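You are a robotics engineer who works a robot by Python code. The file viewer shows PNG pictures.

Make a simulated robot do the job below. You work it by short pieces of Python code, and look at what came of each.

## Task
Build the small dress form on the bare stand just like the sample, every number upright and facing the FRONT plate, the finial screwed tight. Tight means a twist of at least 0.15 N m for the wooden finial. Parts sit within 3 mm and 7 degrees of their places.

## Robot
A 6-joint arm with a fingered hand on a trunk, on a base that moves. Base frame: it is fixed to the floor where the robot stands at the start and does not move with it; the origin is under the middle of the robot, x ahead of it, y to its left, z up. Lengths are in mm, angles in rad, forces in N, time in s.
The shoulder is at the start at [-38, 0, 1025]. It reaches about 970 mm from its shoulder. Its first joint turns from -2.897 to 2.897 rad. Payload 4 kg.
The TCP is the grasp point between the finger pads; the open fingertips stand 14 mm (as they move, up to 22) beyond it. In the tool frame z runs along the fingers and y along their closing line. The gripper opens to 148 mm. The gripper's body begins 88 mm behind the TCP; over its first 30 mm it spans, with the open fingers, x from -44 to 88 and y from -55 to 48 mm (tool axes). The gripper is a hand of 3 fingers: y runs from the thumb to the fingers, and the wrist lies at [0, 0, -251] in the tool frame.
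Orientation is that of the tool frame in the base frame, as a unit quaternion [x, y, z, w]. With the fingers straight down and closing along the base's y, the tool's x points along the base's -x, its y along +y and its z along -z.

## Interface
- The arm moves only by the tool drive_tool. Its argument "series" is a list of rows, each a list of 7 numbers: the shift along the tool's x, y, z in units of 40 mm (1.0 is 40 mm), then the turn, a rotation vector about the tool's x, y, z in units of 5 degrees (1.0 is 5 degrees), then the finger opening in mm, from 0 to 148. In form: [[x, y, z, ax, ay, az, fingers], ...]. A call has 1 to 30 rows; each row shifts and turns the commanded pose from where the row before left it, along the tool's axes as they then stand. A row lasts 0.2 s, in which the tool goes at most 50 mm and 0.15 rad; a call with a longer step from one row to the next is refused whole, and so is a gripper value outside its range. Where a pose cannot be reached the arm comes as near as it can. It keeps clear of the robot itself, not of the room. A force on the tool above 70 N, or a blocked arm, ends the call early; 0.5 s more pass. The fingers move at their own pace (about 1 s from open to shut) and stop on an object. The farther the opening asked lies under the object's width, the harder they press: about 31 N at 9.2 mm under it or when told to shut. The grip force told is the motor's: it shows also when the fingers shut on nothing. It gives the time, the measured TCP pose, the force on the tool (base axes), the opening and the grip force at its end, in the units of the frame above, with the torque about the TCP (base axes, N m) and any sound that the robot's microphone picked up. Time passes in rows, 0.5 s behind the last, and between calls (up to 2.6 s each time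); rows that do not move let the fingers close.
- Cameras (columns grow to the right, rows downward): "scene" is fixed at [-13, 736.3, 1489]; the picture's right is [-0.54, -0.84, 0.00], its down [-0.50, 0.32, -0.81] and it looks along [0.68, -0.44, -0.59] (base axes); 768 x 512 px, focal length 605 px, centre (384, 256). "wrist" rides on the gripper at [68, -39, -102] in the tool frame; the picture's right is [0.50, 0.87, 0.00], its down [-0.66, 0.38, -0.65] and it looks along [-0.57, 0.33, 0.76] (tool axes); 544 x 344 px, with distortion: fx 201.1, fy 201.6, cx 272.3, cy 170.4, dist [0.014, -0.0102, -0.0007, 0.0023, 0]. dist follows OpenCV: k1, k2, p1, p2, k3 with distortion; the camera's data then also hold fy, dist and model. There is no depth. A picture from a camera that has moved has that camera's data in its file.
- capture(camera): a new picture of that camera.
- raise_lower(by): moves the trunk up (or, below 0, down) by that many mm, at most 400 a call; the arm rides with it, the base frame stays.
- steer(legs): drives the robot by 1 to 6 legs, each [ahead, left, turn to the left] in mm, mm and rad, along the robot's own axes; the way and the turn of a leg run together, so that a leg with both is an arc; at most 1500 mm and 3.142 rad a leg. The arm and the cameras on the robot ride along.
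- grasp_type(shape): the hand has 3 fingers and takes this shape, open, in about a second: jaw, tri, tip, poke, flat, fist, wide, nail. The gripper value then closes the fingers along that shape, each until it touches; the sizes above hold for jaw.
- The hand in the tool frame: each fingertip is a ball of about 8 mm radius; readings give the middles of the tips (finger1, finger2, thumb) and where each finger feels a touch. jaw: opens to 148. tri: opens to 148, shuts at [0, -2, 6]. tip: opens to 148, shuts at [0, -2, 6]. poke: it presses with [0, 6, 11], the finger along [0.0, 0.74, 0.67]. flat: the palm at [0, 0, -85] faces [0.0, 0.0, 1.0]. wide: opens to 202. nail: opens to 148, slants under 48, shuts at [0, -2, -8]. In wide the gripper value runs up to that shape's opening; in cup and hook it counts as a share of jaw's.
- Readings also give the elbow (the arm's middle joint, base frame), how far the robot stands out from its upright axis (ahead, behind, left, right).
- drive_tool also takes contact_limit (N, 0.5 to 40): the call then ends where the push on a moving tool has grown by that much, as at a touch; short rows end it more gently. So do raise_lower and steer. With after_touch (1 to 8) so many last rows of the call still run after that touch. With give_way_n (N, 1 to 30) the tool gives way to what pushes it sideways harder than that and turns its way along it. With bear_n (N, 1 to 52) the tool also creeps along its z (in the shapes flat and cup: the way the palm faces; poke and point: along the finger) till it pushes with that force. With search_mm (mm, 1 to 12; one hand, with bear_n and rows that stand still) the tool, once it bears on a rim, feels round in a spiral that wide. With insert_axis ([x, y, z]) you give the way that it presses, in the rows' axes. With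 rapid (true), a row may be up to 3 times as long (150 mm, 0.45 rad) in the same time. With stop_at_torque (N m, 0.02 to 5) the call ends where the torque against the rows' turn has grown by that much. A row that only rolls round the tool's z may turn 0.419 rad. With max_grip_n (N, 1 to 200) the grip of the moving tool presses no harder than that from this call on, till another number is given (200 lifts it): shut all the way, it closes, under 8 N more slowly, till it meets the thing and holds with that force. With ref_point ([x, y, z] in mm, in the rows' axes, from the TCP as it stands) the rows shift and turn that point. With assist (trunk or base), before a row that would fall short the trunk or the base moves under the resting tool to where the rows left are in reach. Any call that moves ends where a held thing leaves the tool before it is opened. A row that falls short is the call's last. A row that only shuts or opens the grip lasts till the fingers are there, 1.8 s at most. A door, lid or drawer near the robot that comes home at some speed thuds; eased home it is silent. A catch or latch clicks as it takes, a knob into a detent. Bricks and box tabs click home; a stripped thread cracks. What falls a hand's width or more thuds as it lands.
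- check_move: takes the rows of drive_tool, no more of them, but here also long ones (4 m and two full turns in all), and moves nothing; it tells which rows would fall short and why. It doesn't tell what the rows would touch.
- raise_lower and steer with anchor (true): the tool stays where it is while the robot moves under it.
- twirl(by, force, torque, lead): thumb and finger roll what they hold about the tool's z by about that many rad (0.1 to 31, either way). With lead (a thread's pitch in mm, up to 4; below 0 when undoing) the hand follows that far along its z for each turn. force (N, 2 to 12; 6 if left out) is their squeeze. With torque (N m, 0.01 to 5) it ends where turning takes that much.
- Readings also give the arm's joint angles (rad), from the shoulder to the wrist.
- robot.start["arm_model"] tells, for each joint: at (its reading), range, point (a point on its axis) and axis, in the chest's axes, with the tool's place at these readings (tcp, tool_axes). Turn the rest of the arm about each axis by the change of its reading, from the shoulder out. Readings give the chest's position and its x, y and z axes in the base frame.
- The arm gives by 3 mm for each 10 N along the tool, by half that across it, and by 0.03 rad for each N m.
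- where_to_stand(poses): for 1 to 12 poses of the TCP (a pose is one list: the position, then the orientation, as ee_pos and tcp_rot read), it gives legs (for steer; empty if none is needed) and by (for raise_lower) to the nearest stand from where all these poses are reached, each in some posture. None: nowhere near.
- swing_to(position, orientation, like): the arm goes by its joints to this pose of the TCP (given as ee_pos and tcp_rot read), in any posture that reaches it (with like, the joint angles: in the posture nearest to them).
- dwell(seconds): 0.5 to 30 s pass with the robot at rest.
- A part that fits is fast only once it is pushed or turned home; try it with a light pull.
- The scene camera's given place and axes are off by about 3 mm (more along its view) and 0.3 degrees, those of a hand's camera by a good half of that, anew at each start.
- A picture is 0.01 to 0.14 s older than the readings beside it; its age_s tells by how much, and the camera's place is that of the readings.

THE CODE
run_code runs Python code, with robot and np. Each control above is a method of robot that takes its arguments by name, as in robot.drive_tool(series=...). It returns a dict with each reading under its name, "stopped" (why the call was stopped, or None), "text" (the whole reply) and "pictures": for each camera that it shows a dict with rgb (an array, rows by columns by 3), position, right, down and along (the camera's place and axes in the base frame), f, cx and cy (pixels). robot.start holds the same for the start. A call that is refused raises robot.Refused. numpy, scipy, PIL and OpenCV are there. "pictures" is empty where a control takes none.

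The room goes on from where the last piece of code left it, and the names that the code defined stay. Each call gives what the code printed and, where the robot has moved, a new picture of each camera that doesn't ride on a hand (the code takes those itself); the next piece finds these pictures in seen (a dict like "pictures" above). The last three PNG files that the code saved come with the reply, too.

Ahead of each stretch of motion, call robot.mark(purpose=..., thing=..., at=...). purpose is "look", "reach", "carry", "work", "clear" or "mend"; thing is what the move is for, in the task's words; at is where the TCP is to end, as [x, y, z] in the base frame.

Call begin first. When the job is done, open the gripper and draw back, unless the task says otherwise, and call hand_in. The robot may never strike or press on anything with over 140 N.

Request:
begin()

```text
The code runs in /workdir/runs/start0.
time_s: 0.0
ee_pos: [354.6, 175.6, 1036.7]
tcp_rot: [0.0, 1.0, 0.001, 0.0]
ft_force: [0.7, -0.6, -0.5]
wrist_torque: [0.01, -0.02, -0.01]
gripper_width: 148.2
grasp_force: 0.1
shape: jaw
fingertips: [[71.3, 40.2, 6.2], [-70.7, 41.3, 6.1], [-0.4, -82.7, 6.6]]
joint angles: [-0.48, -0.009, 0.0, 1.812, -0.094, 1.173, -1.061]
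elbow: [64.0, 19.4, 1386.6]
trunk travel left (down, up): [-175.0, 142.0]
robot x, y, heading: [2.0, 0.0, -0.005]
stands out: [438.0, 313.0, 352.0, 260.0]
chest position: [-67.6, 0.6, 1030.3]
chest axes: [[0.9823, 0.0, -0.1875], [0.0, 1.0, 0.0], [0.1875, 0.0, 0.9823]]
at 0 s; pictures: scene
```

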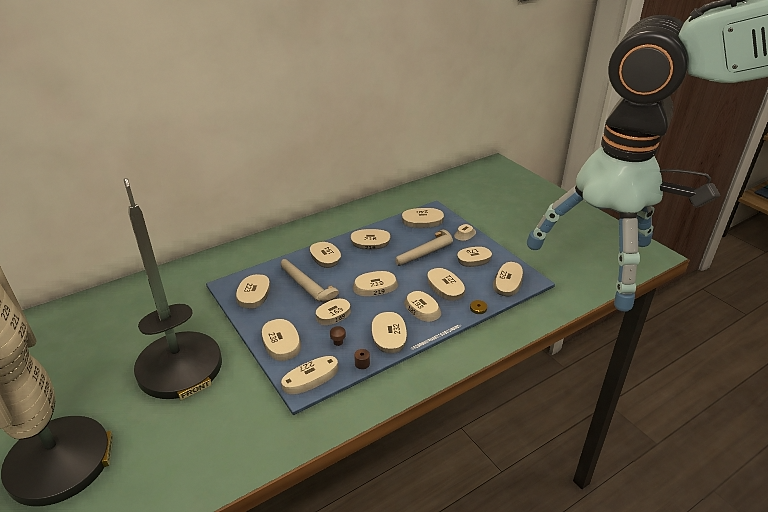

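```python
import numpy as np, cv2
from PIL import Image
print(robot.start.keys())
for k,v in robot.start.items():
    if k not in('pictures','text'): print(k,v)
p=robot.start['pictures']['scene']
print({k:v for k,v in p.items() if k!='rgb'})
im=Image.fromarray(p['rgb'])
im.crop((190,180,570,420)).resize((1520,960),Image.LANCZOS).save('a.png')
im.crop((0,160,260,512)).resize((1040,1408),Image.LANCZOS).save('b.png')
w=robot.capture(camera='wrist')
print(w.keys())
pw=w['pictures']['wrist']
print({k:v for k,v in pw.items() if k!='rgb'})
Image.fromarray(pw['rgb']).resize((1088,688),Image.LANCZOS).save('c.png')
```

```text
dict_keys(['stopped', 'text', 'time_s', 'ee_pos', 'tcp_rot', 'ft_force', 'wrist_torque', 'gripper_width', 'grasp_force', 'shape', 'fingertips', 'joint angles', 'elbow', 'trunk travel left (down, up)', 'robot x, y, heading', 'stands out', 'chest position', 'chest axes', 'pictures', 'arm_model'])
stopped None
time_s 0.0
ee_pos [354.6, 175.6, 1036.7]
tcp_rot [0.0, 1.0, 0.001, 0.0]
ft_force [0.7, -0.6, -0.5]
wrist_torque [0.01, -0.02, -0.01]
gripper_width 148.2
grasp_force 0.1
shape jaw
fingertips [[71.3, 40.2, 6.2], [-70.7, 41.3, 6.1], [-0.4, -82.7, 6.6]]
joint angles [-0.48, -0.009, 0.0, 1.812, -0.094, 1.173, -1.061]
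elbow [64.0, 19.4, 1386.6]
trunk travel left (down, up) [-175.0, 142.0]
robot x, y, heading [2.0, 0.0, -0.005]
stands out [438.0, 313.0, 352.0, 260.0]
chest position [-67.6, 0.6, 1030.3]
chest axes [[0.9823, 0.0, -0.1875], [0.0, 1.0, 0.0], [0.1875, 0.0, 0.9823]]
arm_model {'at': [-0.48049, -0.0089, 0.0, 1.81078, -0.09425, 1.17356, -1.06099], 'range': [[-2.86234, 2.86234], [-1.46608, 2.05949], [0.0, 0.0], [0.03491, 2.56563], [-2.86234, 2.86234], [-2.00713, 2.00713], [-3.00197, 3.00197]], 'point': [[30.0, 0.0, -167.5], [30.0, 0.0, 0.0], [29.1, -0.5, 112.3], [60.8, 16.0, 374.7], [164.0, 69.8, 386.4], [366.8, 175.6, 332.6], [379.9, 175.6, 263.8]], 'axis': [[0.0, 0.0, -1.0], [-0.4623, 0.8867, 0.0], [0.0, 0.0, 0.0], [-0.4623, 0.8867, 0.0], [0.8631, 0.45, -0.2291], [-0.4794, 0.8728, -0.0916], [0.1875, -0.0001, -0.9823]], 'slides': [False, False, False, False, False, False, False], 'tcp': [413.8, 175.6, 86.3], 'tool_axes': [[-0.9823, 0.0, -0.1875], [0.0, 1.0, -0.0001], [0.1875, -0.0001, -0.9823]]}
{'position': array([ -13. ,  736.3, 1489. ]), 'right': array([-0.5396, -0.8419,  0.    ]), 'down': array([-0.4972,  0.3187, -0.807 ]), 'along': array([ 0.6794, -0.4355, -0.5906]), 'f': 604.7, 'cx': 384.0, 'cy': 256.0, 'age_s': 0.053}
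dict_keys(['stopped', 'text', 'taken', 'pictures'])
{'position': array([ 287.7,  136.7, 1140.5]), 'right': array([-0.4993,  0.8664, -0.0015]), 'down': array([0.6547, 0.3784, 0.6543]), 'along': array([ 0.5675,  0.3257, -0.7562]), 'f': 201.1, 'cx': 272.3, 'cy': 170.4, 'fy': 201.6, 'dist': array([ 0.014 , -0.0102, -0.0007,  0.0023,  0.    ]), 'model': 'radial', 'age_s': 0.045}
at 0 s; pictures: a.png, b.png, c.png
```

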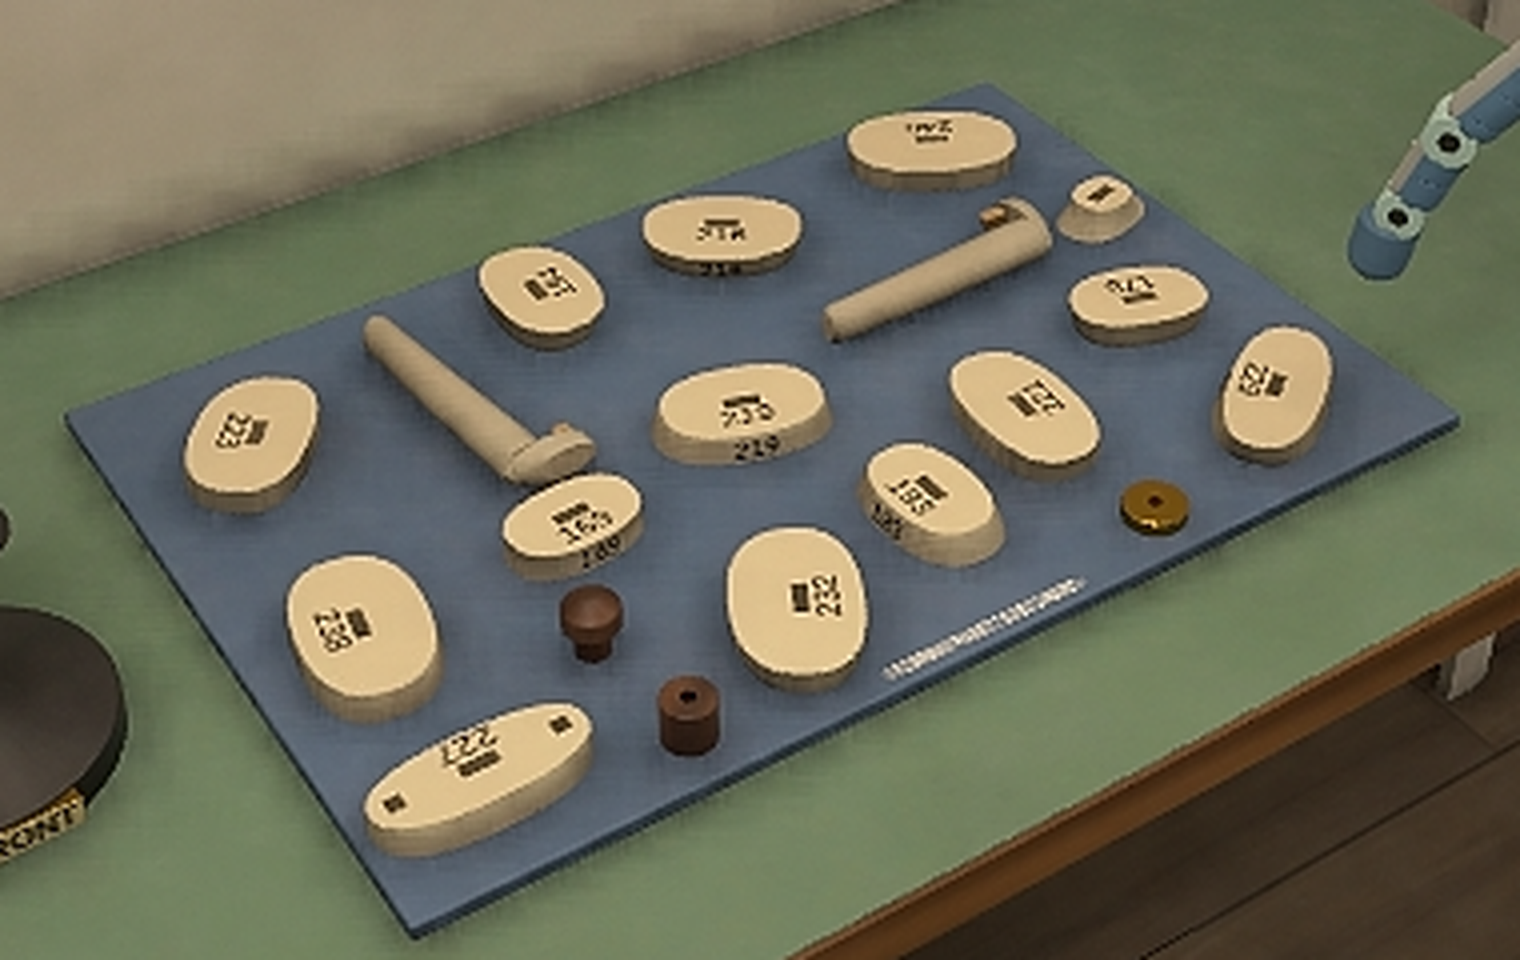

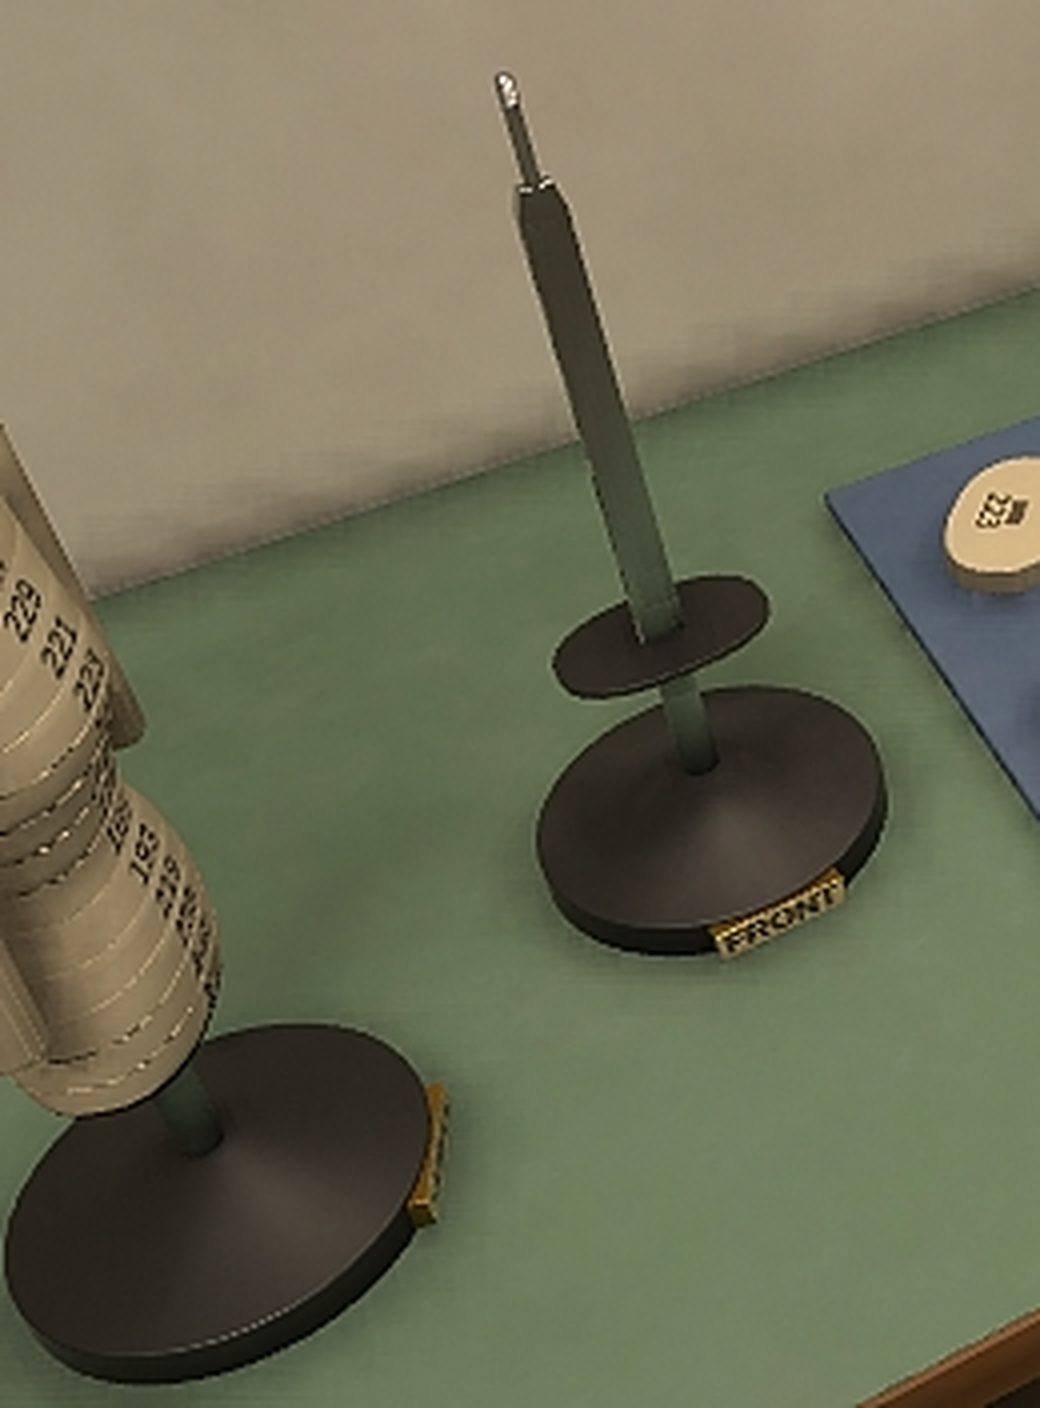

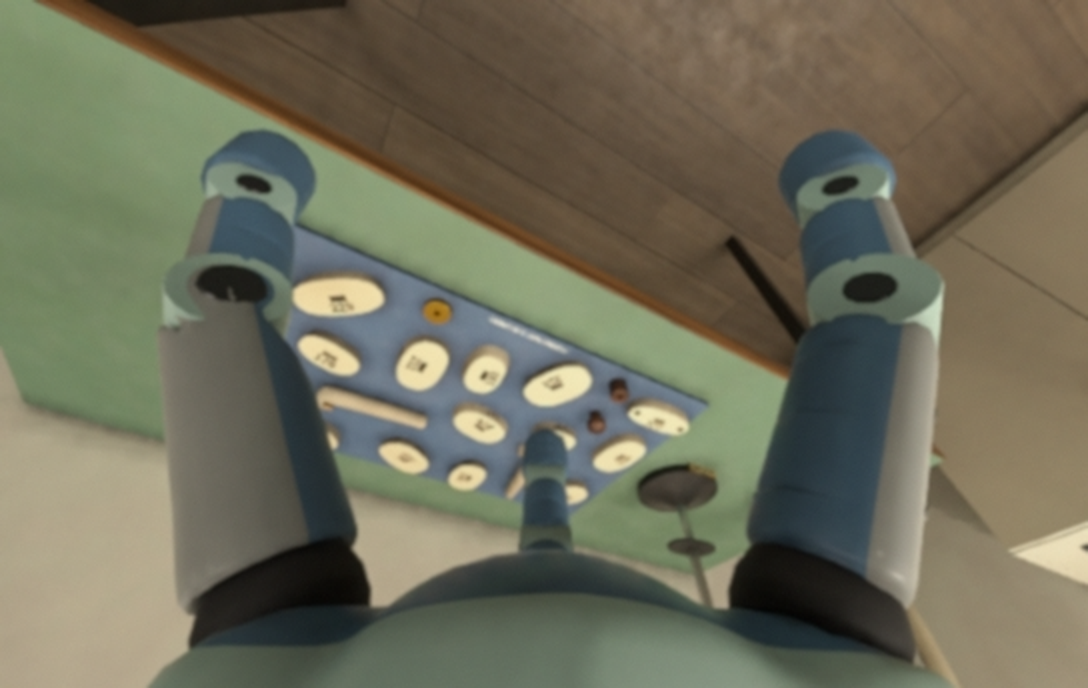

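```python
from scipy.spatial.transform import Rotation as R
def cap(cam,n=6):
    acc=None
    for i in range(n):
        p=robot.capture(camera=cam)['pictures'][cam]
        acc=p['rgb'].astype(float) if acc is None else acc+p['rgb']
    p=dict(p); p['rgb']=(acc/n)
    return p
def camR(p): 
    M=np.array([p['right'],p['down'],p['along']],float)
    u,s,vt=np.linalg.svd(M); return u@vt
def K(p): return np.array([[p['f'],0,p['cx']],[0,p.get('fy',p['f']),p['cy']],[0,0,1.]])
def ray(p,uv):
    uv=np.array(uv,float).reshape(-1,1,2)
    d=p.get('dist'); d=np.zeros(5) if d is None else np.array(d,float)
    xy=cv2.undistortPoints(uv,K(p),d).reshape(-1,2)
    v=np.c_[xy,np.ones(len(xy))]@camR(p)
    return (v/np.linalg.norm(v,axis=1,keepdims=True)).squeeze()
def proj(p,X):
    X=np.array(X,float).reshape(-1,3)
    c=(X-p['position'])@camR(p).T
    d=p.get('dist'); d=np.zeros(5) if d is None else np.array(d,float)
    uv,_=cv2.projectPoints(c,np.zeros(3),np.zeros(3),K(p),d)
    return uv.reshape(-1,2).squeeze()
def onz(p,uv,z):
    r=np.atleast_2d(ray(p,uv)); t=(z-p['position'][2])/r[:,2]
    return (p['position']+r*t[:,None]).squeeze()
def tri(obs):
    A=np.zeros((3,3));b=np.zeros(3)
    for p,uv in obs:
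        r=ray(p,uv);M=np.eye(3)-np.outer(r,r);A+=M;b+=M@p['position']
    X=np.linalg.solve(A,b)
    return X,[np.round(proj(p,X)-np.array(uv),1) for p,uv in obs]
def zoom(p,box,s,name,grid=0,sharp=0,gain=1.0):
    a=p['rgb'].astype(np.float32)
    x0,y0,x1,y1=box
    M=np.array([[s,0,-(x0-0.5)*s-0.5],[0,s,-(y0-0.5)*s-0.5]],float)
    if sharp: a=a+sharp*(a-cv2.GaussianBlur(a,(0,0),1.2))
    b=cv2.warpAffine(a,M,(int((x1-x0)*s),int((y1-y0)*s)),flags=cv2.INTER_CUBIC)
    b=np.clip(b*gain,0,255).astype(np.uint8).copy()
    if grid:
        for x in range(int(np.ceil(x0/grid)*grid),x1,grid):
            X=int((x-x0+0.5)*s);cv2.line(b,(X,0),(X,8),(255,255,0),1);cv2.putText(b,str(x),(X-12,20),0,0.4,(255,255,0),1)
            for y in range(int(np.ceil(y0/grid)*grid),y1,grid):
                Y=int((y-y0+0.5)*s);cv2.circle(b,(X,Y),1,(255,0,0),-1)
        for y in range(int(np.ceil(y0/grid)*grid),y1,grid):
            Y=int((y-y0+0.5)*s);cv2.line(b,(0,Y),(8,Y),(255,255,0),1);cv2.putText(b,str(y),(10,Y+4),0,0.4,(255,255,0),1)
    if name: Image.fromarray(b).save(name)
    return b
np.set_printoptions(precision=2,suppress=True,linewidth=160)
S0=cap('scene',16); W0=cap('wrist',16)
zoom(W0,(130,100,380,310),6,'a.png',grid=10,sharp=1.5)
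zoom(S0,(0,250,130,512),6,'b.png',grid=0,sharp=0.3,gain=1.3)
zoom(S0,(380,320,490,360),12,'c.png',sharp=0.3)
for n,a,b in [('corner',(294,413),(355,201)),('brass',(478.5,305),(218.5,156)),('cyl',(362,354),(309.5,193)),('232',(390,329),(279,192))]:
    print(n,tri([(S0,a),(W0,b)]))
```

```text
corner (array([539.58, 536.43, 785.1 ]), [array([0.5, 1.1]), array([-0.2,  0.6])])
brass (array([570.76, 165.47, 796.11]), [array([0.5, 0.9]), array([-0.3,  0.7])])
cyl (array([567.66, 401.7 , 801.98]), [array([1.8, 3.7]), array([-0.9,  2.4])])
232 (array([597.09, 332.45, 802.02]), [array([0.5, 1.3]), array([-0.3,  0.9])])
at 0 s; pictures: a.png, b.png, c.png
```

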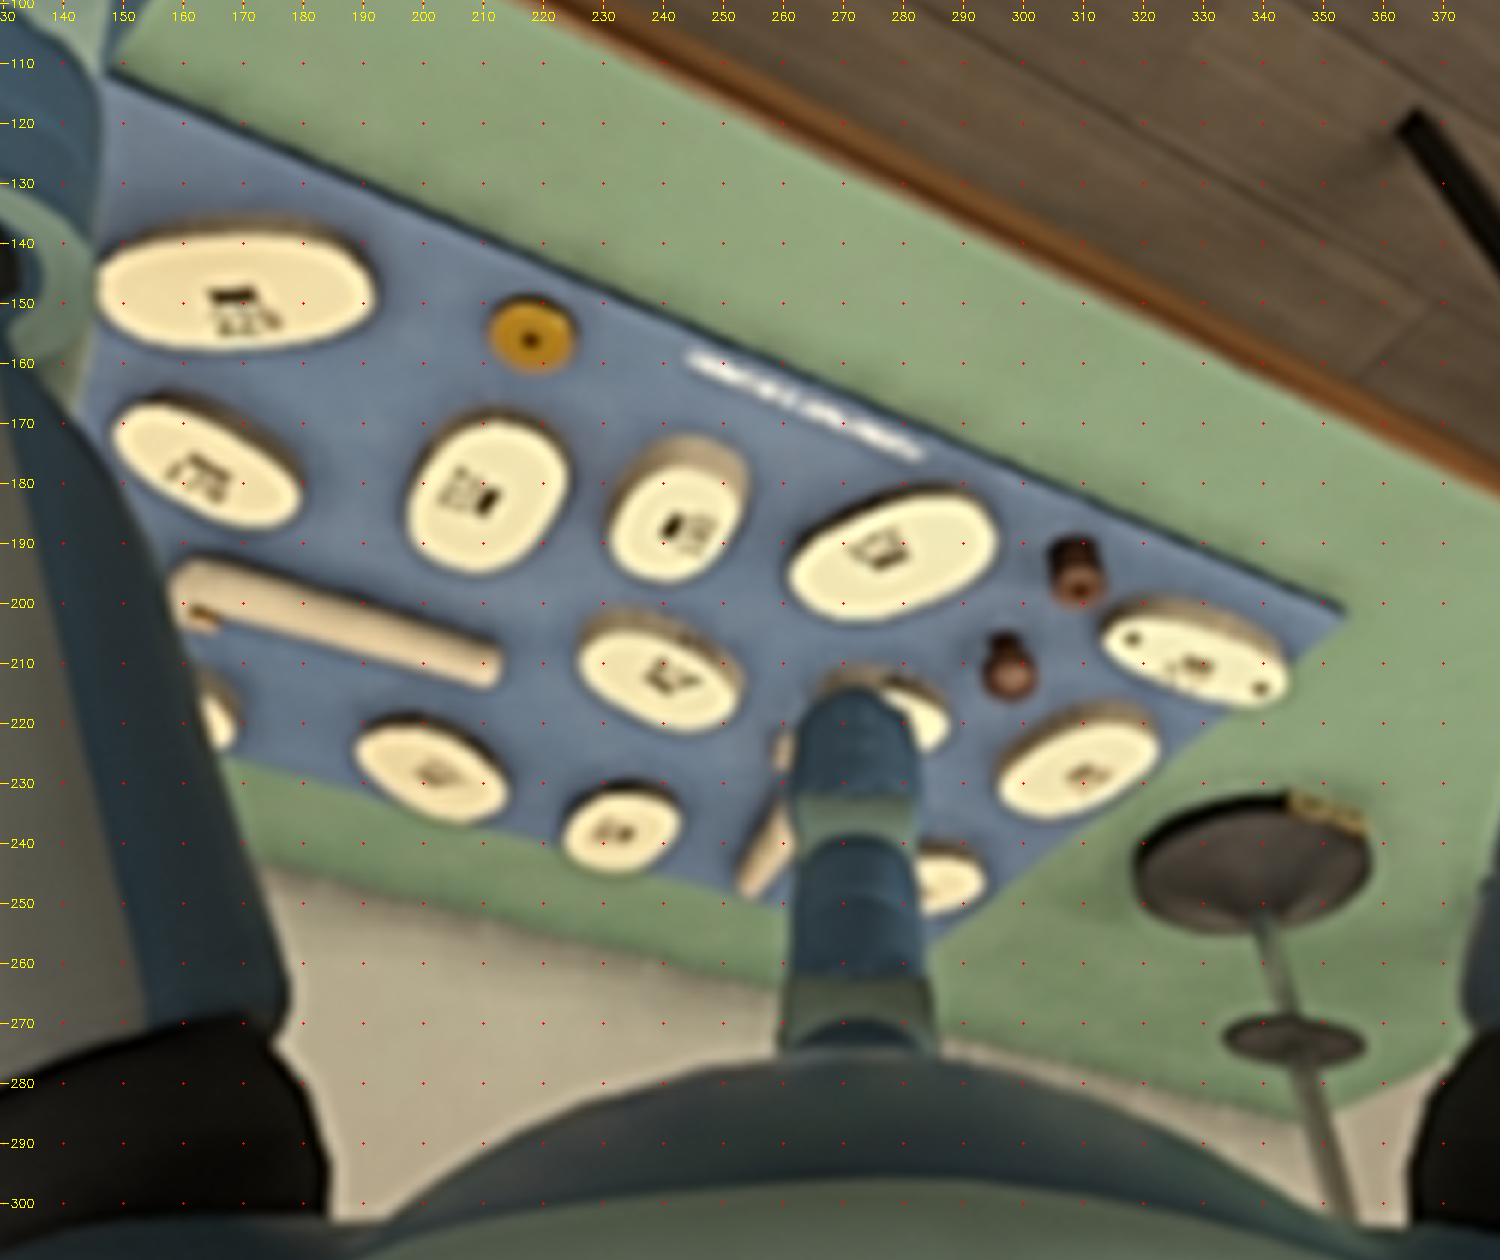

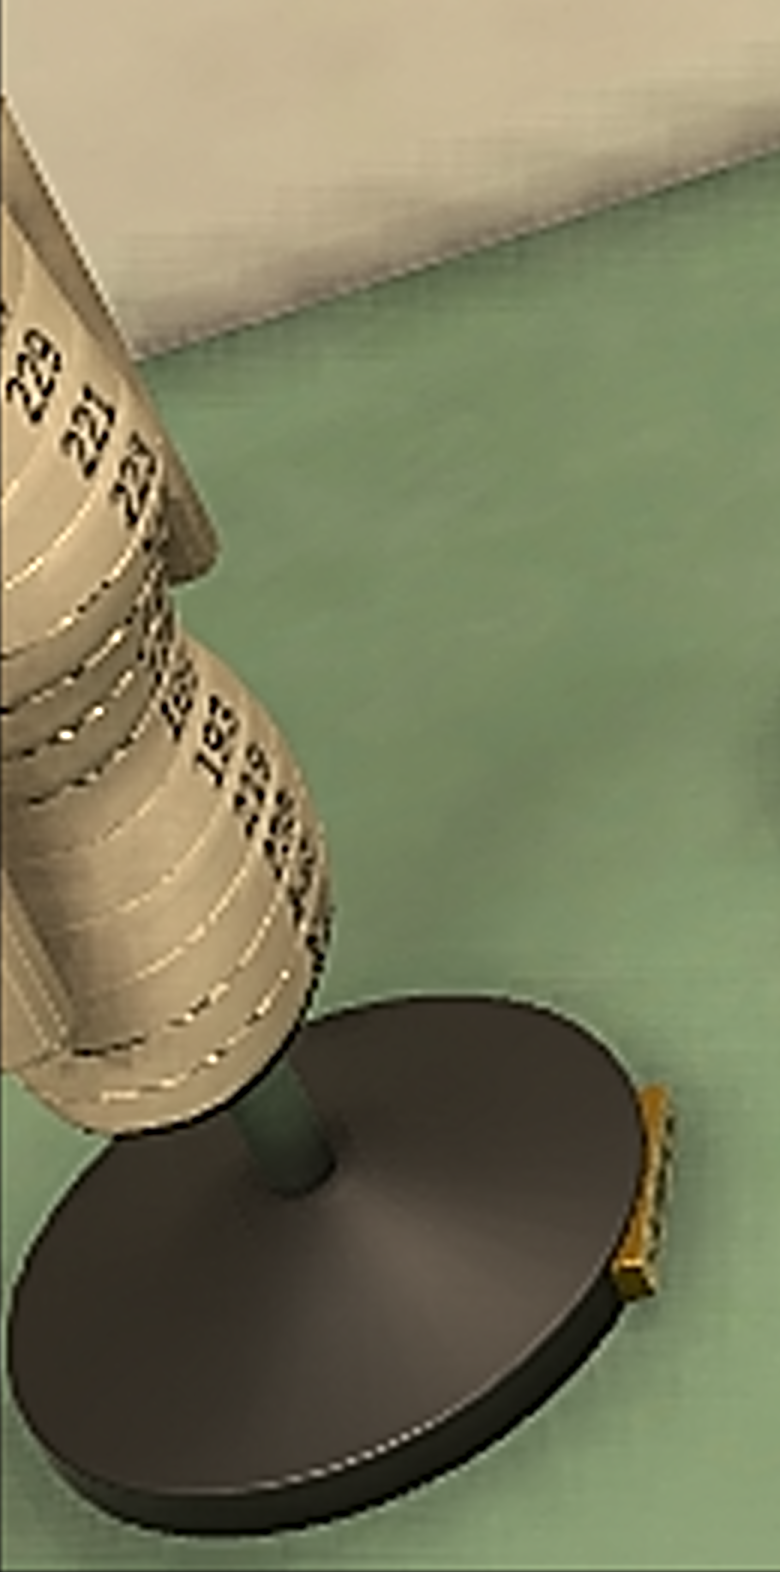

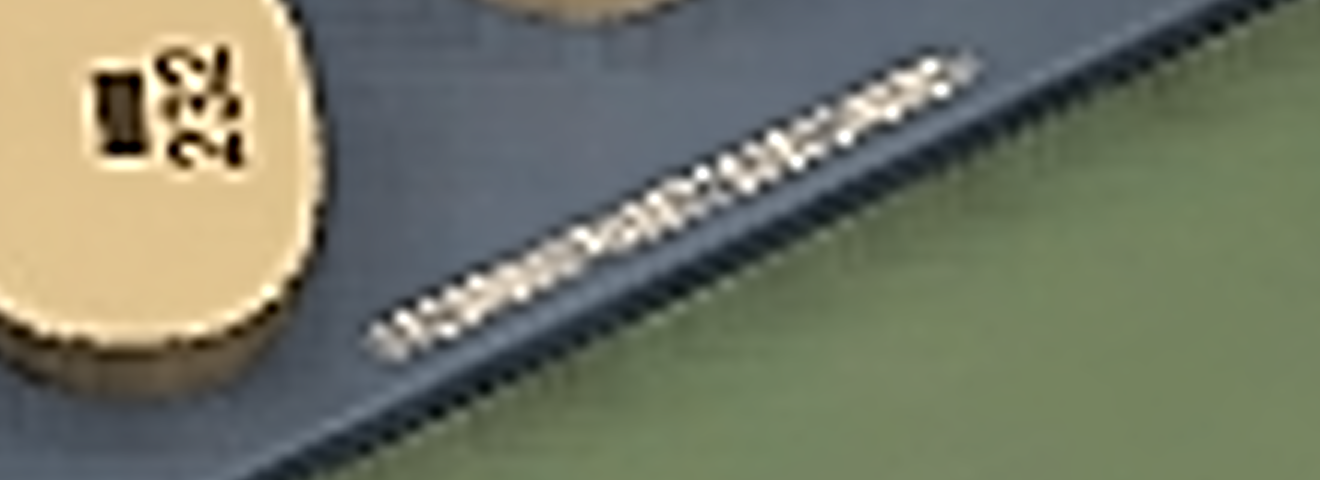

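```python
def ortho(p,z,xr,yr,s,name=None,grid=0,gain=1.0,sharp=0):
    # picture: up = +x, left = +y
    xs=xr[1]-(np.arange(int((xr[1]-xr[0])*s))+0.5)/s; ys=yr[1]-(np.arange(int((yr[1]-yr[0])*s))+0.5)/s
    Y,X=np.meshgrid(ys,xs)
    P=np.stack([X,Y,np.full_like(X,z)],-1).reshape(-1,3)
    uv=projf(p,P).reshape(X.shape+(2,)).astype(np.float32)
    a=p['rgb'].astype(np.float32)
    if sharp: a=a+sharp*(a-cv2.GaussianBlur(a,(0,0),1.2))
    b=np.clip(cv2.remap(a,uv[...,0],uv[...,1],cv2.INTER_CUBIC)*gain,0,255).astype(np.uint8).copy()
    if grid:
        for x in range(int(np.ceil(xr[0]/grid)*grid),int(xr[1]),grid):
            V=int((xr[1]-x)*s);cv2.putText(b,str(x),(2,V+4),0,0.4,(255,255,0),1)
            for y in range(int(np.ceil(yr[0]/grid)*grid),int(yr[1]),grid):
                U=int((yr[1]-y)*s);cv2.circle(b,(U,V),1,(255,0,0),-1)
        for y in range(int(np.ceil(yr[0]/grid)*grid),int(yr[1]),grid):
            U=int((yr[1]-y)*s);cv2.putText(b,str(y),(U-12,12),0,0.4,(255,255,0),1)
    if name: Image.fromarray(b).save(name)
    return b
def projf(p,X):
    c=(np.asarray(X,float).reshape(-1,3)-p['position'])@camR(p).T
    zz=np.where(c[:,2]>1,c[:,2],np.nan)
    x=c[:,0]/zz;y=c[:,1]/zz
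    d=p.get('dist')
    if d is not None:
        r2=x*x+y*y;k=1+d[0]*r2+d[1]*r2*r2
        x,y=x*k+2*d[2]*x*y+d[3]*(r2+2*x*x),y*k+d[2]*(r2+2*y*y)+2*d[3]*x*y
        x=np.where(r2>4,np.nan,x)
    return np.nan_to_num(np.c_[p['f']*x+p['cx'],p.get('fy',p['f'])*y+p['cy']],nan=-1e4)
ortho(S0,802,(500,960),(-80,580),2.5,'a.png',grid=20)
zoom(S0,(100,165,240,410),6,'b.png',grid=10,gain=1.3)
print('mat',onz(S0,[(206.5,283.5),(437,201),(555,285),(294,413)],785))
print('table',onz(S0,[(497,153),(689,261),(220,510),(25,309)],781))
print('stand',onz(S0,[(178,366)],790),'sample',onz(S0,[(55,462)],790))
```

```text
mat [[901.9  541.18 785.  ]
 [909.     3.61 785.  ]
 [549.68  -0.13 785.  ]
 [541.88 536.19 785.  ]]
table [[1023.33 -274.77  781.  ]
 [ 464.86 -280.19  781.  ]
 [ 456.87  680.49  781.  ]
 [1010.7   835.1   781.  ]]
stand [719.57 650.32 790.  ] sample [636.03 842.22 790.  ]
at 0 s; pictures: a.png, b.png
```

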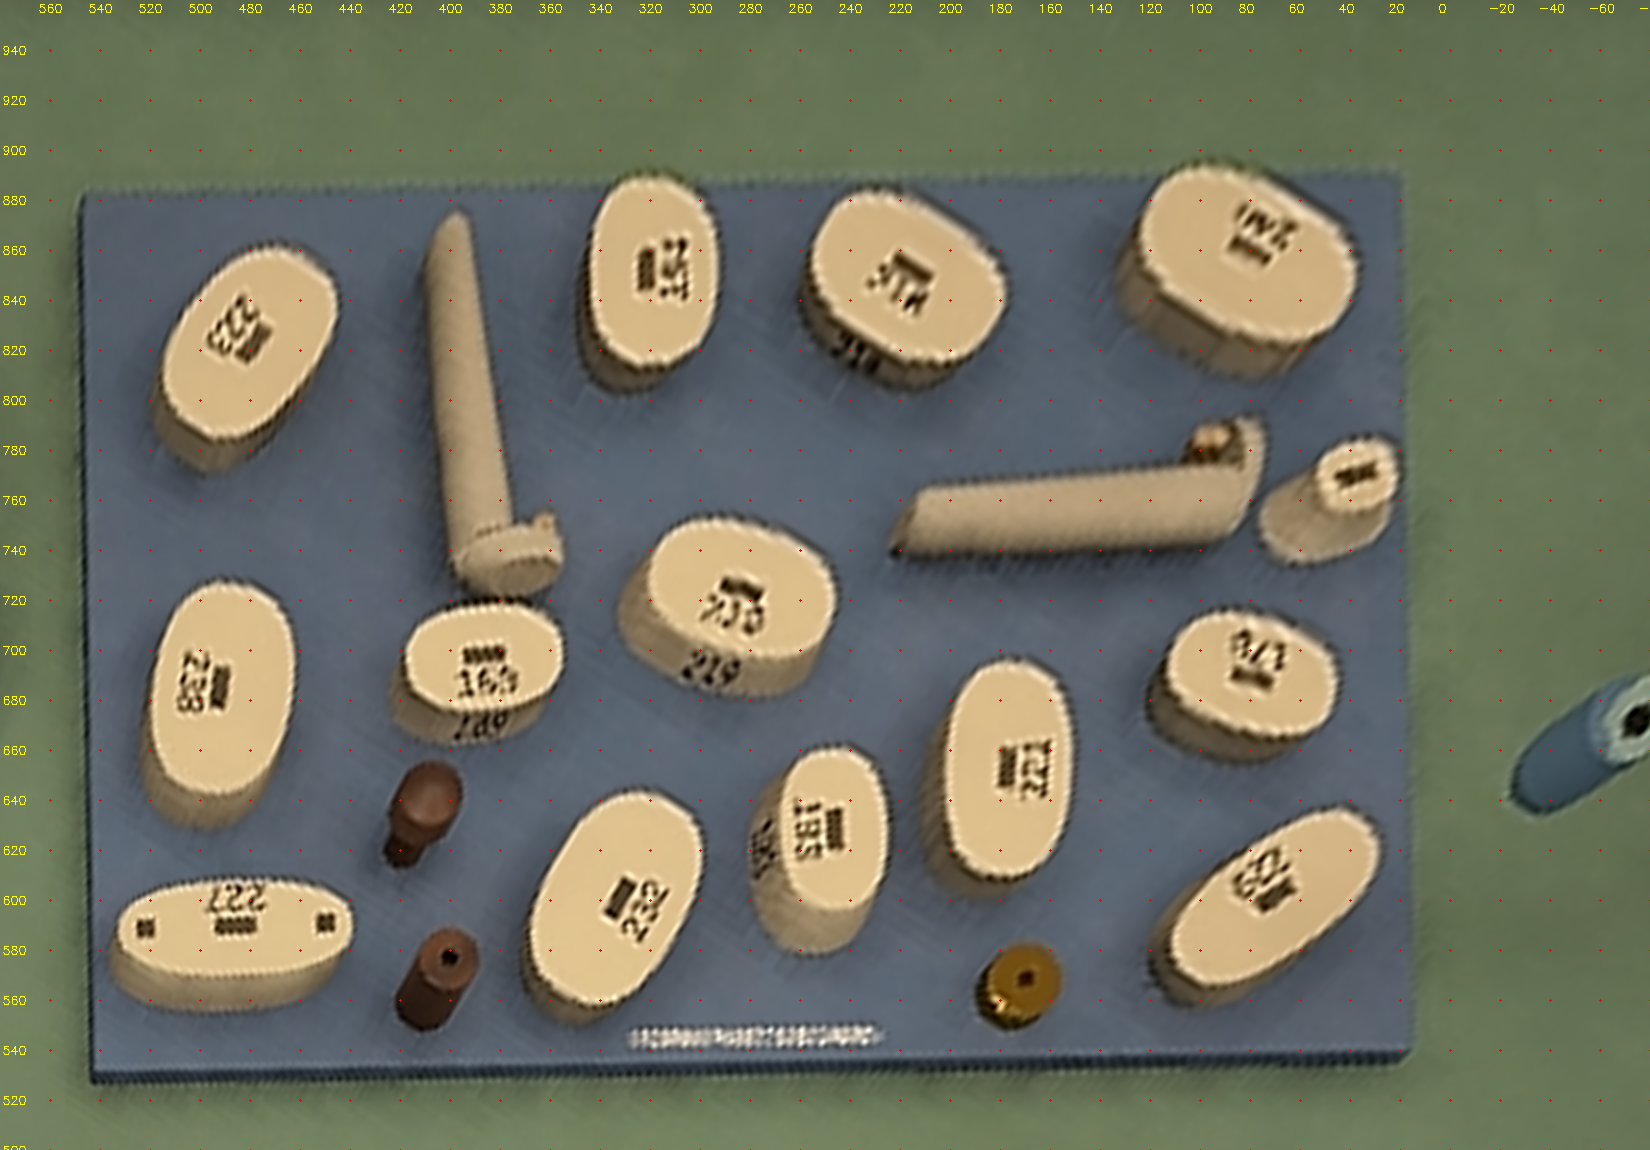

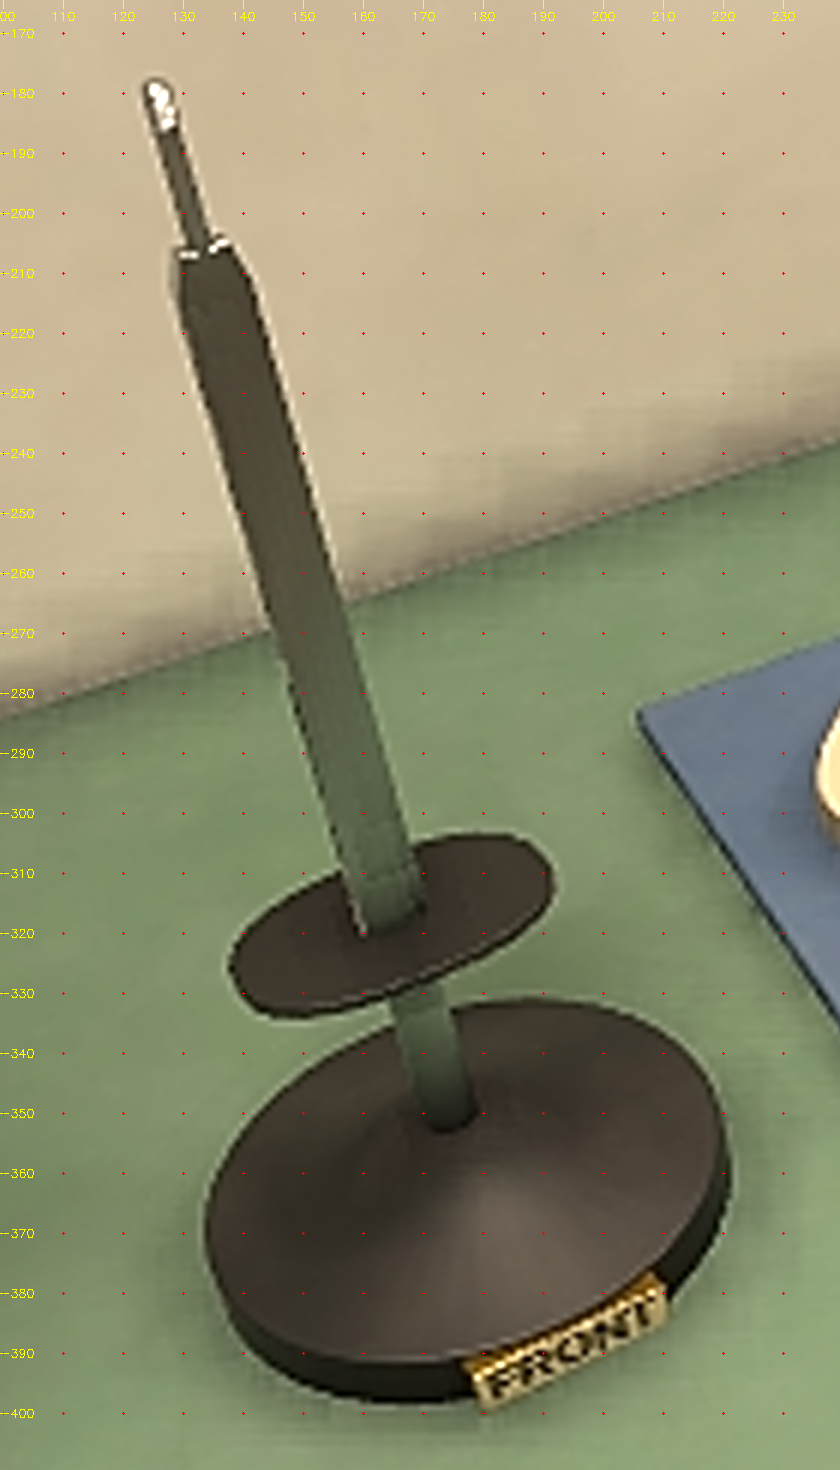

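```python
def zon(p,uv,xy):
    r=ray(p,uv);o=p['position'];t=((np.array(xy)-o[:2])@r[:2])/(r[:2]@r[:2]);return o+t*r
print(tri([(S0,(164.5,318.5)),(W0,(345,273))]))
print(tri([(S0,(174,349.5)),(W0,(340,251))]))
for n,uv in [('tip',(125.5,178)),('thread end',(127.5,186)),('bar top',(133,205)),('taper',(135,213)),('plate',(164.5,318.5)),('foot',(174,350))]:
    print(n,zon(S0,uv,(717,651)))
def Rdown(yaw):
    # yaw 0: tool x along -x, y along +y
    return R.from_euler('z',yaw,degrees=True).as_matrix()@np.diag([-1.,1,-1])
def pose(p,M): return list(map(float,p))+list(map(float,R.from_matrix(M).as_quat()))
poses=[pose(p,Rdown(0)) for p in [(860,80,800),(770,35,800),(600,70,800),(830,480,800),(590,485,800),(717,651,1160),(717,651,1030),(860,80,900)]]
print(robot.where_to_stand(poses=poses))
```

```text
(array([732.97, 648.57, 878.14]), [array([0.1, 0.3]), array([-0.1,  0.2])])
(array([730.88, 647.98, 811.54]), [array([0.5, 1.8]), array([-0.3,  0.8])])
tip [ 716.75  648.9  1124.59]
thread end [ 716.79  649.22 1113.35]
bar top [ 716.78  649.15 1085.62]
taper [ 716.82  649.48 1073.69]
plate [716.93 650.42 891.88]
foot [716.86 649.81 827.08]
{'stopped': None, 'text': 'legs: [[375.0, 300.0, 0.0]]\nby: 100.0', 'legs': [[375.0, 300.0, 0.0]], 'by': 100.0, 'pictures': {}}
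at 0 s; pictures: scene
```

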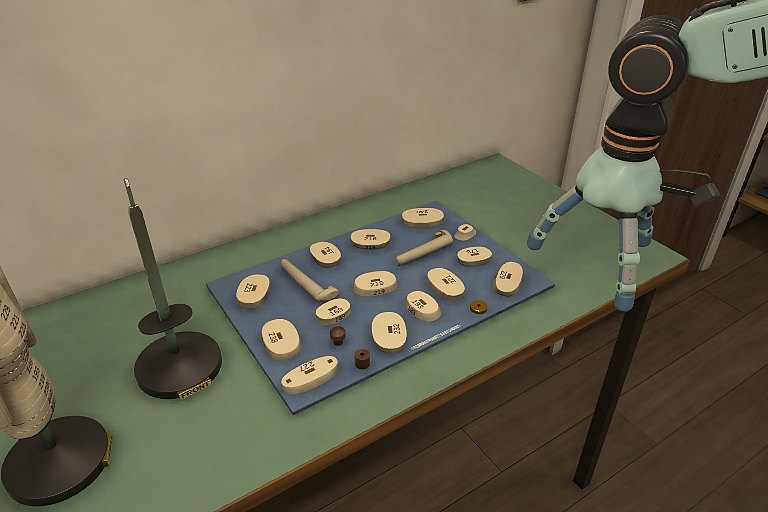

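```python
from scipy.optimize import least_squares
from scipy.spatial.transform import Slerp
AM=robot.start['arm_model']
JI=[0,1,3,4,5,6]
q_at=np.array(AM['at']);JP=np.array(AM['point']);JA=np.array(AM['axis']);JR=np.array(AM['range'])
T_tcp=np.array(AM['tcp']);T_ax=np.array(AM['tool_axes']).T
def fk_chest(q):
    M=np.eye(3);t=np.zeros(3);pts=[]
    for j in JI:
        pts.append(M@JP[j]+t)
        Rj=R.from_rotvec(JA[j]/np.linalg.norm(JA[j])*(q[j]-q_at[j])).as_matrix()
        t=t+M@(JP[j]-Rj@JP[j]);M=M@Rj
    return M@T_tcp+t,M@T_ax,np.array(pts)
def chest_of(r): return np.array(r['chest position']),np.array(r['chest axes']).T
def fk(q,ch):
    p,M,pts=fk_chest(q);return ch[0]+ch[1]@p,ch[1]@M,ch[0]+pts@ch[1].T
def ik(p,M,ch,q0):
    def f(x):
        q=np.zeros(7);q[JI]=x;pp,MM,_=fk(q,ch)
        return np.r_[pp-p,200*R.from_matrix(MM@M.T).as_rotvec()]
    x0=np.clip(np.array(q0,float)[JI],JR[JI,0]+1e-3,JR[JI,1]-1e-3)
    s=least_squares(f,x0,bounds=(JR[JI,0],JR[JI,1]),max_nfev=60)
    q=np.zeros(7);q[JI]=s.x;return q,np.linalg.norm(s.fun)
last=robot.start
print(fk(np.array(last['joint angles']),chest_of(last)))
# rims of the two bases
def fitcirc(P):
    A=np.c_[2*P[:,:2],np.ones(len(P))];b=(P[:,:2]**2).sum(1);s=np.linalg.lstsq(A,b,rcond=None)[0];return s[:2],np.sqrt(s[2]+s[0]**2+s[1]**2)
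rim=[(133.5,369),(139,382),(150,389),(165,391),(214,372),(220.3,357),(216,343),(205,334.5),(190,331),(150,343),(140,353)]
rim2=[(1.3,472),(6,488.5),(20,496.5),(35,498),(60,493),(85,479),(106.5,440),(101,426),(90,418),(75,415.5),(60,417.5),(10,447)]
for z in (790,793,796):
    print(z,fitcirc(onz(S0,rim,z)),fitcirc(onz(S0,rim2,z)))
print('plate bare',onz(S0,[(177.5,391.5),(209,377)],793))
print('plate sample',onz(S0,[(105.5,460),(110,431)],793))
```

```text
(array([ 354.84,  175.96, 1037.11]), array([[-1.,  0., -0.],
       [ 0.,  1., -0.],
       [ 0., -0., -1.]]), array([[ -69.54,    0.6 ,  860.14],
       [ -38.13,    0.6 , 1024.67],
       [  62.36,   16.57, 1386.98],
       [ 165.94,   70.32, 1378.98],
       [ 355.01,  176.  , 1287.86],
       [ 354.93,  175.99, 1217.82]]))
790 (array([733.16, 646.56]), np.float64(65.95897854262586)) (array([648.96, 840.3 ]), np.float64(65.43938669426345))
793 (array([729.95, 646.95]), np.float64(65.6758927978075)) (array([646.12, 839.85]), np.float64(65.15853095736755))
796 (array([726.75, 647.33]), np.float64(65.39280705299328)) (array([643.28, 839.4 ]), np.float64(64.87767522049367))
plate bare [[665.73 667.22 793.  ]
 [668.22 617.79 793.  ]]
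plate sample [[600.22 784.53 793.  ]
 [645.76 768.59 793.  ]]
at 0 s; pictures: none, as the robot has not moved
```

```python
def cur():
    return np.array(last['ee_pos'],float),R.from_quat(last['tcp_rot']).as_matrix()
def show(r):
    keys=['time_s','stopped','ee_pos','ft_force','wrist_torque','gripper_width','grasp_force','fingertips','joint angles']
    print('; '.join(f'{k}={r.get(k)}' for k in keys))
    extra={k:v for k,v in r.items() if k not in keys+['text','pictures','tcp_rot','shape','elbow','trunk travel left (down, up)','robot x, y, heading','stands out','chest position','chest axes']}
    if extra: print('   ',extra)
def upd(r,quiet=False):
    global last
    last=r
    if not quiet: show(r)
    return r
def dense(p0,M0,g0,wps,blend=40):
    # wps: list of (p,M,g); position corners are rounded, turn and opening go along
    P=[np.array(p0,float)]+[np.array(w[0],float) for w in wps]
    Ms=[M0]+[w[1] for w in wps];G=[g0]+[w[2] for w in wps]
    n=len(wps);ts=np.linspace(0,n,200*n+1)
    sl=Slerp(np.arange(n+1),R.from_matrix(np.array(Ms)))
    pos=np.array([np.interp(ts,np.arange(n+1),np.array(P)[:,k]) for k in range(3)]).T
    for i in range(1,n):
        la=np.linalg.norm(P[i]-P[i-1]);lb=np.linalg.norm(P[i+1]-P[i])
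        if la<1 or lb<1: continue
        bl=wps[i-1][3] if len(wps[i-1])>3 else blend
        a=min(bl/la,0.5);b=min(bl/lb,0.5)
        if a<=0: continue
        A=P[i]+(P[i-1]-P[i])*a;B=P[i]+(P[i+1]-P[i])*b
        m=(ts>=i-a)&(ts<=i+b);u=np.interp(ts[m],[i-a,i,i+b],[0,.5,1])[:,None]
        pos[m]=(1-u)**2*A+2*u*(1-u)*P[i]+u*u*B
    return pos,sl(ts),np.interp(ts,np.arange(n+1),G)
def plan(wps,v=42,w=0.135,start=None,g0=None,blend=40,ease=1.5):
    p0,M0=cur() if start is None else start
    if g0 is None: g0=gcmd
    pos,rot,g=dense(p0,M0,g0,wps,blend)
    dp=np.linalg.norm(np.diff(pos,axis=0),axis=1);da=(rot[:-1].inv()*rot[1:]).magnitude()
    c=np.maximum(np.maximum(dp/v,da/w),np.abs(np.diff(g))/40)+1e-9
    s=np.r_[0,np.cumsum(c)];L=s[-1]
    N=max(1,int(np.ceil(L+ease)))
    k=np.arange(N)+0.5;wt=np.minimum(1,np.minimum(k+0.3,N-k+0.1)/(ease+0.5)) if ease else np.ones(N)
    while L/wt.sum()*wt.max()>1.03:
        N+=1;k=np.arange(N)+0.5;wt=np.minimum(1,np.minimum(k+0.3,N-k+0.1)/(ease+0.5)) if ease else np.ones(N)
    sk=np.cumsum(wt)/wt.sum()*L
    idx=np.interp(sk,s,np.arange(len(s)))
    sl=Slerp(np.arange(len(s)),rot)
    out=[(np.array([np.interp(i,np.arange(len(s)),pos[:,k]) for k in range(3)]),sl(min(i,len(s)-1)).as_matrix(),float(np.interp(i,np.arange(len(s)),g))) for i in idx]
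    return out
def torows(path,start=None):
    p,M=cur() if start is None else start
    rows=[]
    for pp,MM,g in path:
        d=M.T@(pp-p)/40;a=R.from_matrix(M.T@MM).as_rotvec()/np.radians(5)
        rows.append([float(x) for x in np.r_[d,a,g]]);p,M=pp,MM
    return rows
def simq(path,q0=None,ch=None):
    q=np.array(last['joint angles']) if q0 is None else q0;ch=chest_of(last) if ch is None else ch
    Q=[];E=[]
    for p,M,g in path:
        q,e=ik(p,M,ch,q);Q.append(q);E.append(e)
    return np.array(Q),np.array(E)
def run(path,quiet=False,**kw):
    global gcmd
    rows=torows(path)
    n=int(np.ceil(len(rows)/30));per=int(np.ceil(len(rows)/n))
    for i in range(0,len(rows),per):
        r=robot.drive_tool(series=rows[i:i+per],**kw);upd(r,True);gcmd=rows[i:i+per][-1][6]
        if r['stopped']: break
    if not quiet or r['stopped']: show(r)
    return r
gcmd=148.
CAM_T=np.array([68,-39,-102.])
p_,M_=cur();CAM_R=M_.T@camR(W0).T   # columns: right, down, along in tool axes
print(CAM_R, M_.T@(W0['position']-p_))
def lookpose(campos,az,el):
    al=np.array([np.cos(np.radians(az))*np.cos(np.radians(el)),np.sin(np.radians(az))*np.cos(np.radians(el)),np.sin(np.radians(el))])
    up=np.array([0,0,1.]);dn=up-al*(al@up);dn/=np.linalg.norm(dn);ri=np.cross(dn,al)
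    M=np.array([ri,dn,al]).T@CAM_R.T
    return np.array(campos)-M@CAM_T,M
robot.mark(purpose='look',thing='the sample',at=[525,505,1037])
r=upd(robot.steer(legs=[[170,330,0]]))
print(r['text'])
```

```text
[[ 0.5  -0.65 -0.57]
 [ 0.87  0.38  0.32]
 [ 0.   -0.65  0.76]] [  66.9   -38.69 -103.88]
time_s=3.5; stopped=None; ee_pos=[529.3, 499.9, 1038.4]; ft_force=[-0.3, -0.8, 0.3]; wrist_torque=[0.02, 0.01, 0.03]; gripper_width=148.2; grasp_force=0.1; fingertips=[[71.3, 40.2, 6.2], [-70.7, 41.3, 6.1], [-0.4, -82.7, 6.6]]; joint angles=[-0.48, -0.009, 0.0, 1.81, -0.094, 1.175, -1.061]
time_s: 3.5
ee_pos: [529.3, 499.9, 1038.4]
tcp_rot: [0.002, 1.0, 0.0, 0.0]
ft_force: [-0.3, -0.8, 0.3]
wrist_torque: [0.02, 0.01, 0.03]
gripper_width: 148.2
grasp_force: 0.1
shape: jaw
fingertips: [[71.3, 40.2, 6.2], [-70.7, 41.3, 6.1], [-0.4, -82.7, 6.6]]
joint angles: [-0.48, -0.009, 0.0, 1.81, -0.094, 1.175, -1.061]
elbow: [235.0, 342.2, 1388.2]
trunk travel left (down, up): [-175.0, 142.0]
robot x, y, heading: [172.3, 326.3, -0.002]
stands out: [438.0, 313.0, 352.0, 260.0]
chest position: [105.2, 327.5, 1029.3]
chest axes: [[0.9823, -0.0059, -0.1873], [0.0061, 1.0, 0.0004], [0.1873, -0.0015, 0.9823]]
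at 4 s; pictures: scene
```

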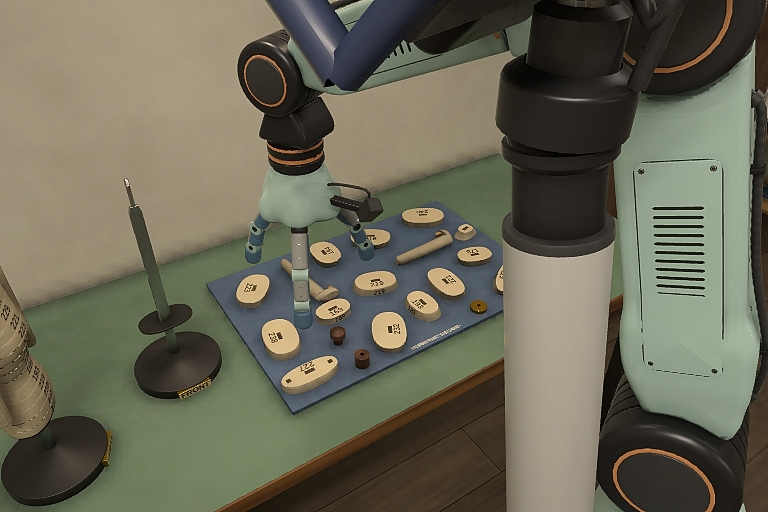

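```python
W1=cap('wrist',10)
zoom(W1,(0,0,544,344),3,'a.png',sharp=1.0)
pl,Ml=lookpose((531,640,1000),60,10)
print(pl,Ml, 'wrist',pl-251*Ml[:,2])
path=plan([(pl,Ml,148)])
Q,E=simq(path);print(len(path),Q[::3],E.max())
print(robot.check_move(series=torows(path))['text'])
for p,M,g in path[::2]:
    print(p,[np.round(p+M@np.array(t)) for t in ([71,41,6],[-71,41,6],[0,-82,6],[88,-50,-110])])
```

```text
[ 594.73  750.72 1015.08] [[-0.65 -0.62  0.43]
 [-0.14  0.65  0.75]
 [-0.74  0.43 -0.51]] wrist [ 487.65  563.63 1143.64]
11 [[-0.49 -0.02  0.    1.82 -0.08  1.13 -1.08]
 [-0.56 -0.04  0.    1.93  0.03  0.75 -1.22]
 [-0.61  0.01  0.    2.02  0.45  0.33 -1.73]
 [-0.63  0.15  0.    1.99  1.62  0.29 -3.  ]] 19.012600506674584
would fall short: row 10, 11 (row 10: joint 6 at its end (1 is at the shoulder); short by 19.0 mm and 0.087 rad; another posture of the arm reaches the last pose; with assist the robot looks for a place from which the rows are in reach)
fingertips at the last pose, as now bent (base frame): [[525.0, 773.0, 976.0], [618.0, 792.0, 1082.0], [648.0, 702.0, 976.0]]
[ 532.08  510.57 1037.41] [array([ 461.,  551., 1030.]), array([ 603.,  553., 1035.]), array([ 534.,  429., 1029.]), array([ 442.,  456., 1143.])]
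[ 545.31  561.27 1032.69] [array([ 472.,  596., 1020.]), array([ 610.,  609., 1047.]), array([ 557.,  482., 1013.]), array([ 447.,  483., 1114.])]
[ 559.23  614.64 1027.73] [array([ 485.,  644., 1009.]), array([ 616.,  665., 1060.]), array([582., 541., 999.]), array([ 460.,  516., 1080.])]
[ 573.15  668.01 1022.77] [array([499., 693., 996.]), array([ 618.,  718., 1071.]), array([609., 603., 988.]), array([ 479.,  554., 1043.])]
[ 587.07  721.37 1017.81] [array([516., 744., 984.]), array([ 619.,  766., 1079.]), array([635., 666., 980.]), array([ 505.,  597., 1005.])]
[ 594.73  750.72 1015.08] [array([525., 772., 977.]), array([ 618.,  792., 1082.]), array([648., 702., 977.]), array([521., 624., 984.])]
at 4 s; pictures: scene, a.png
```

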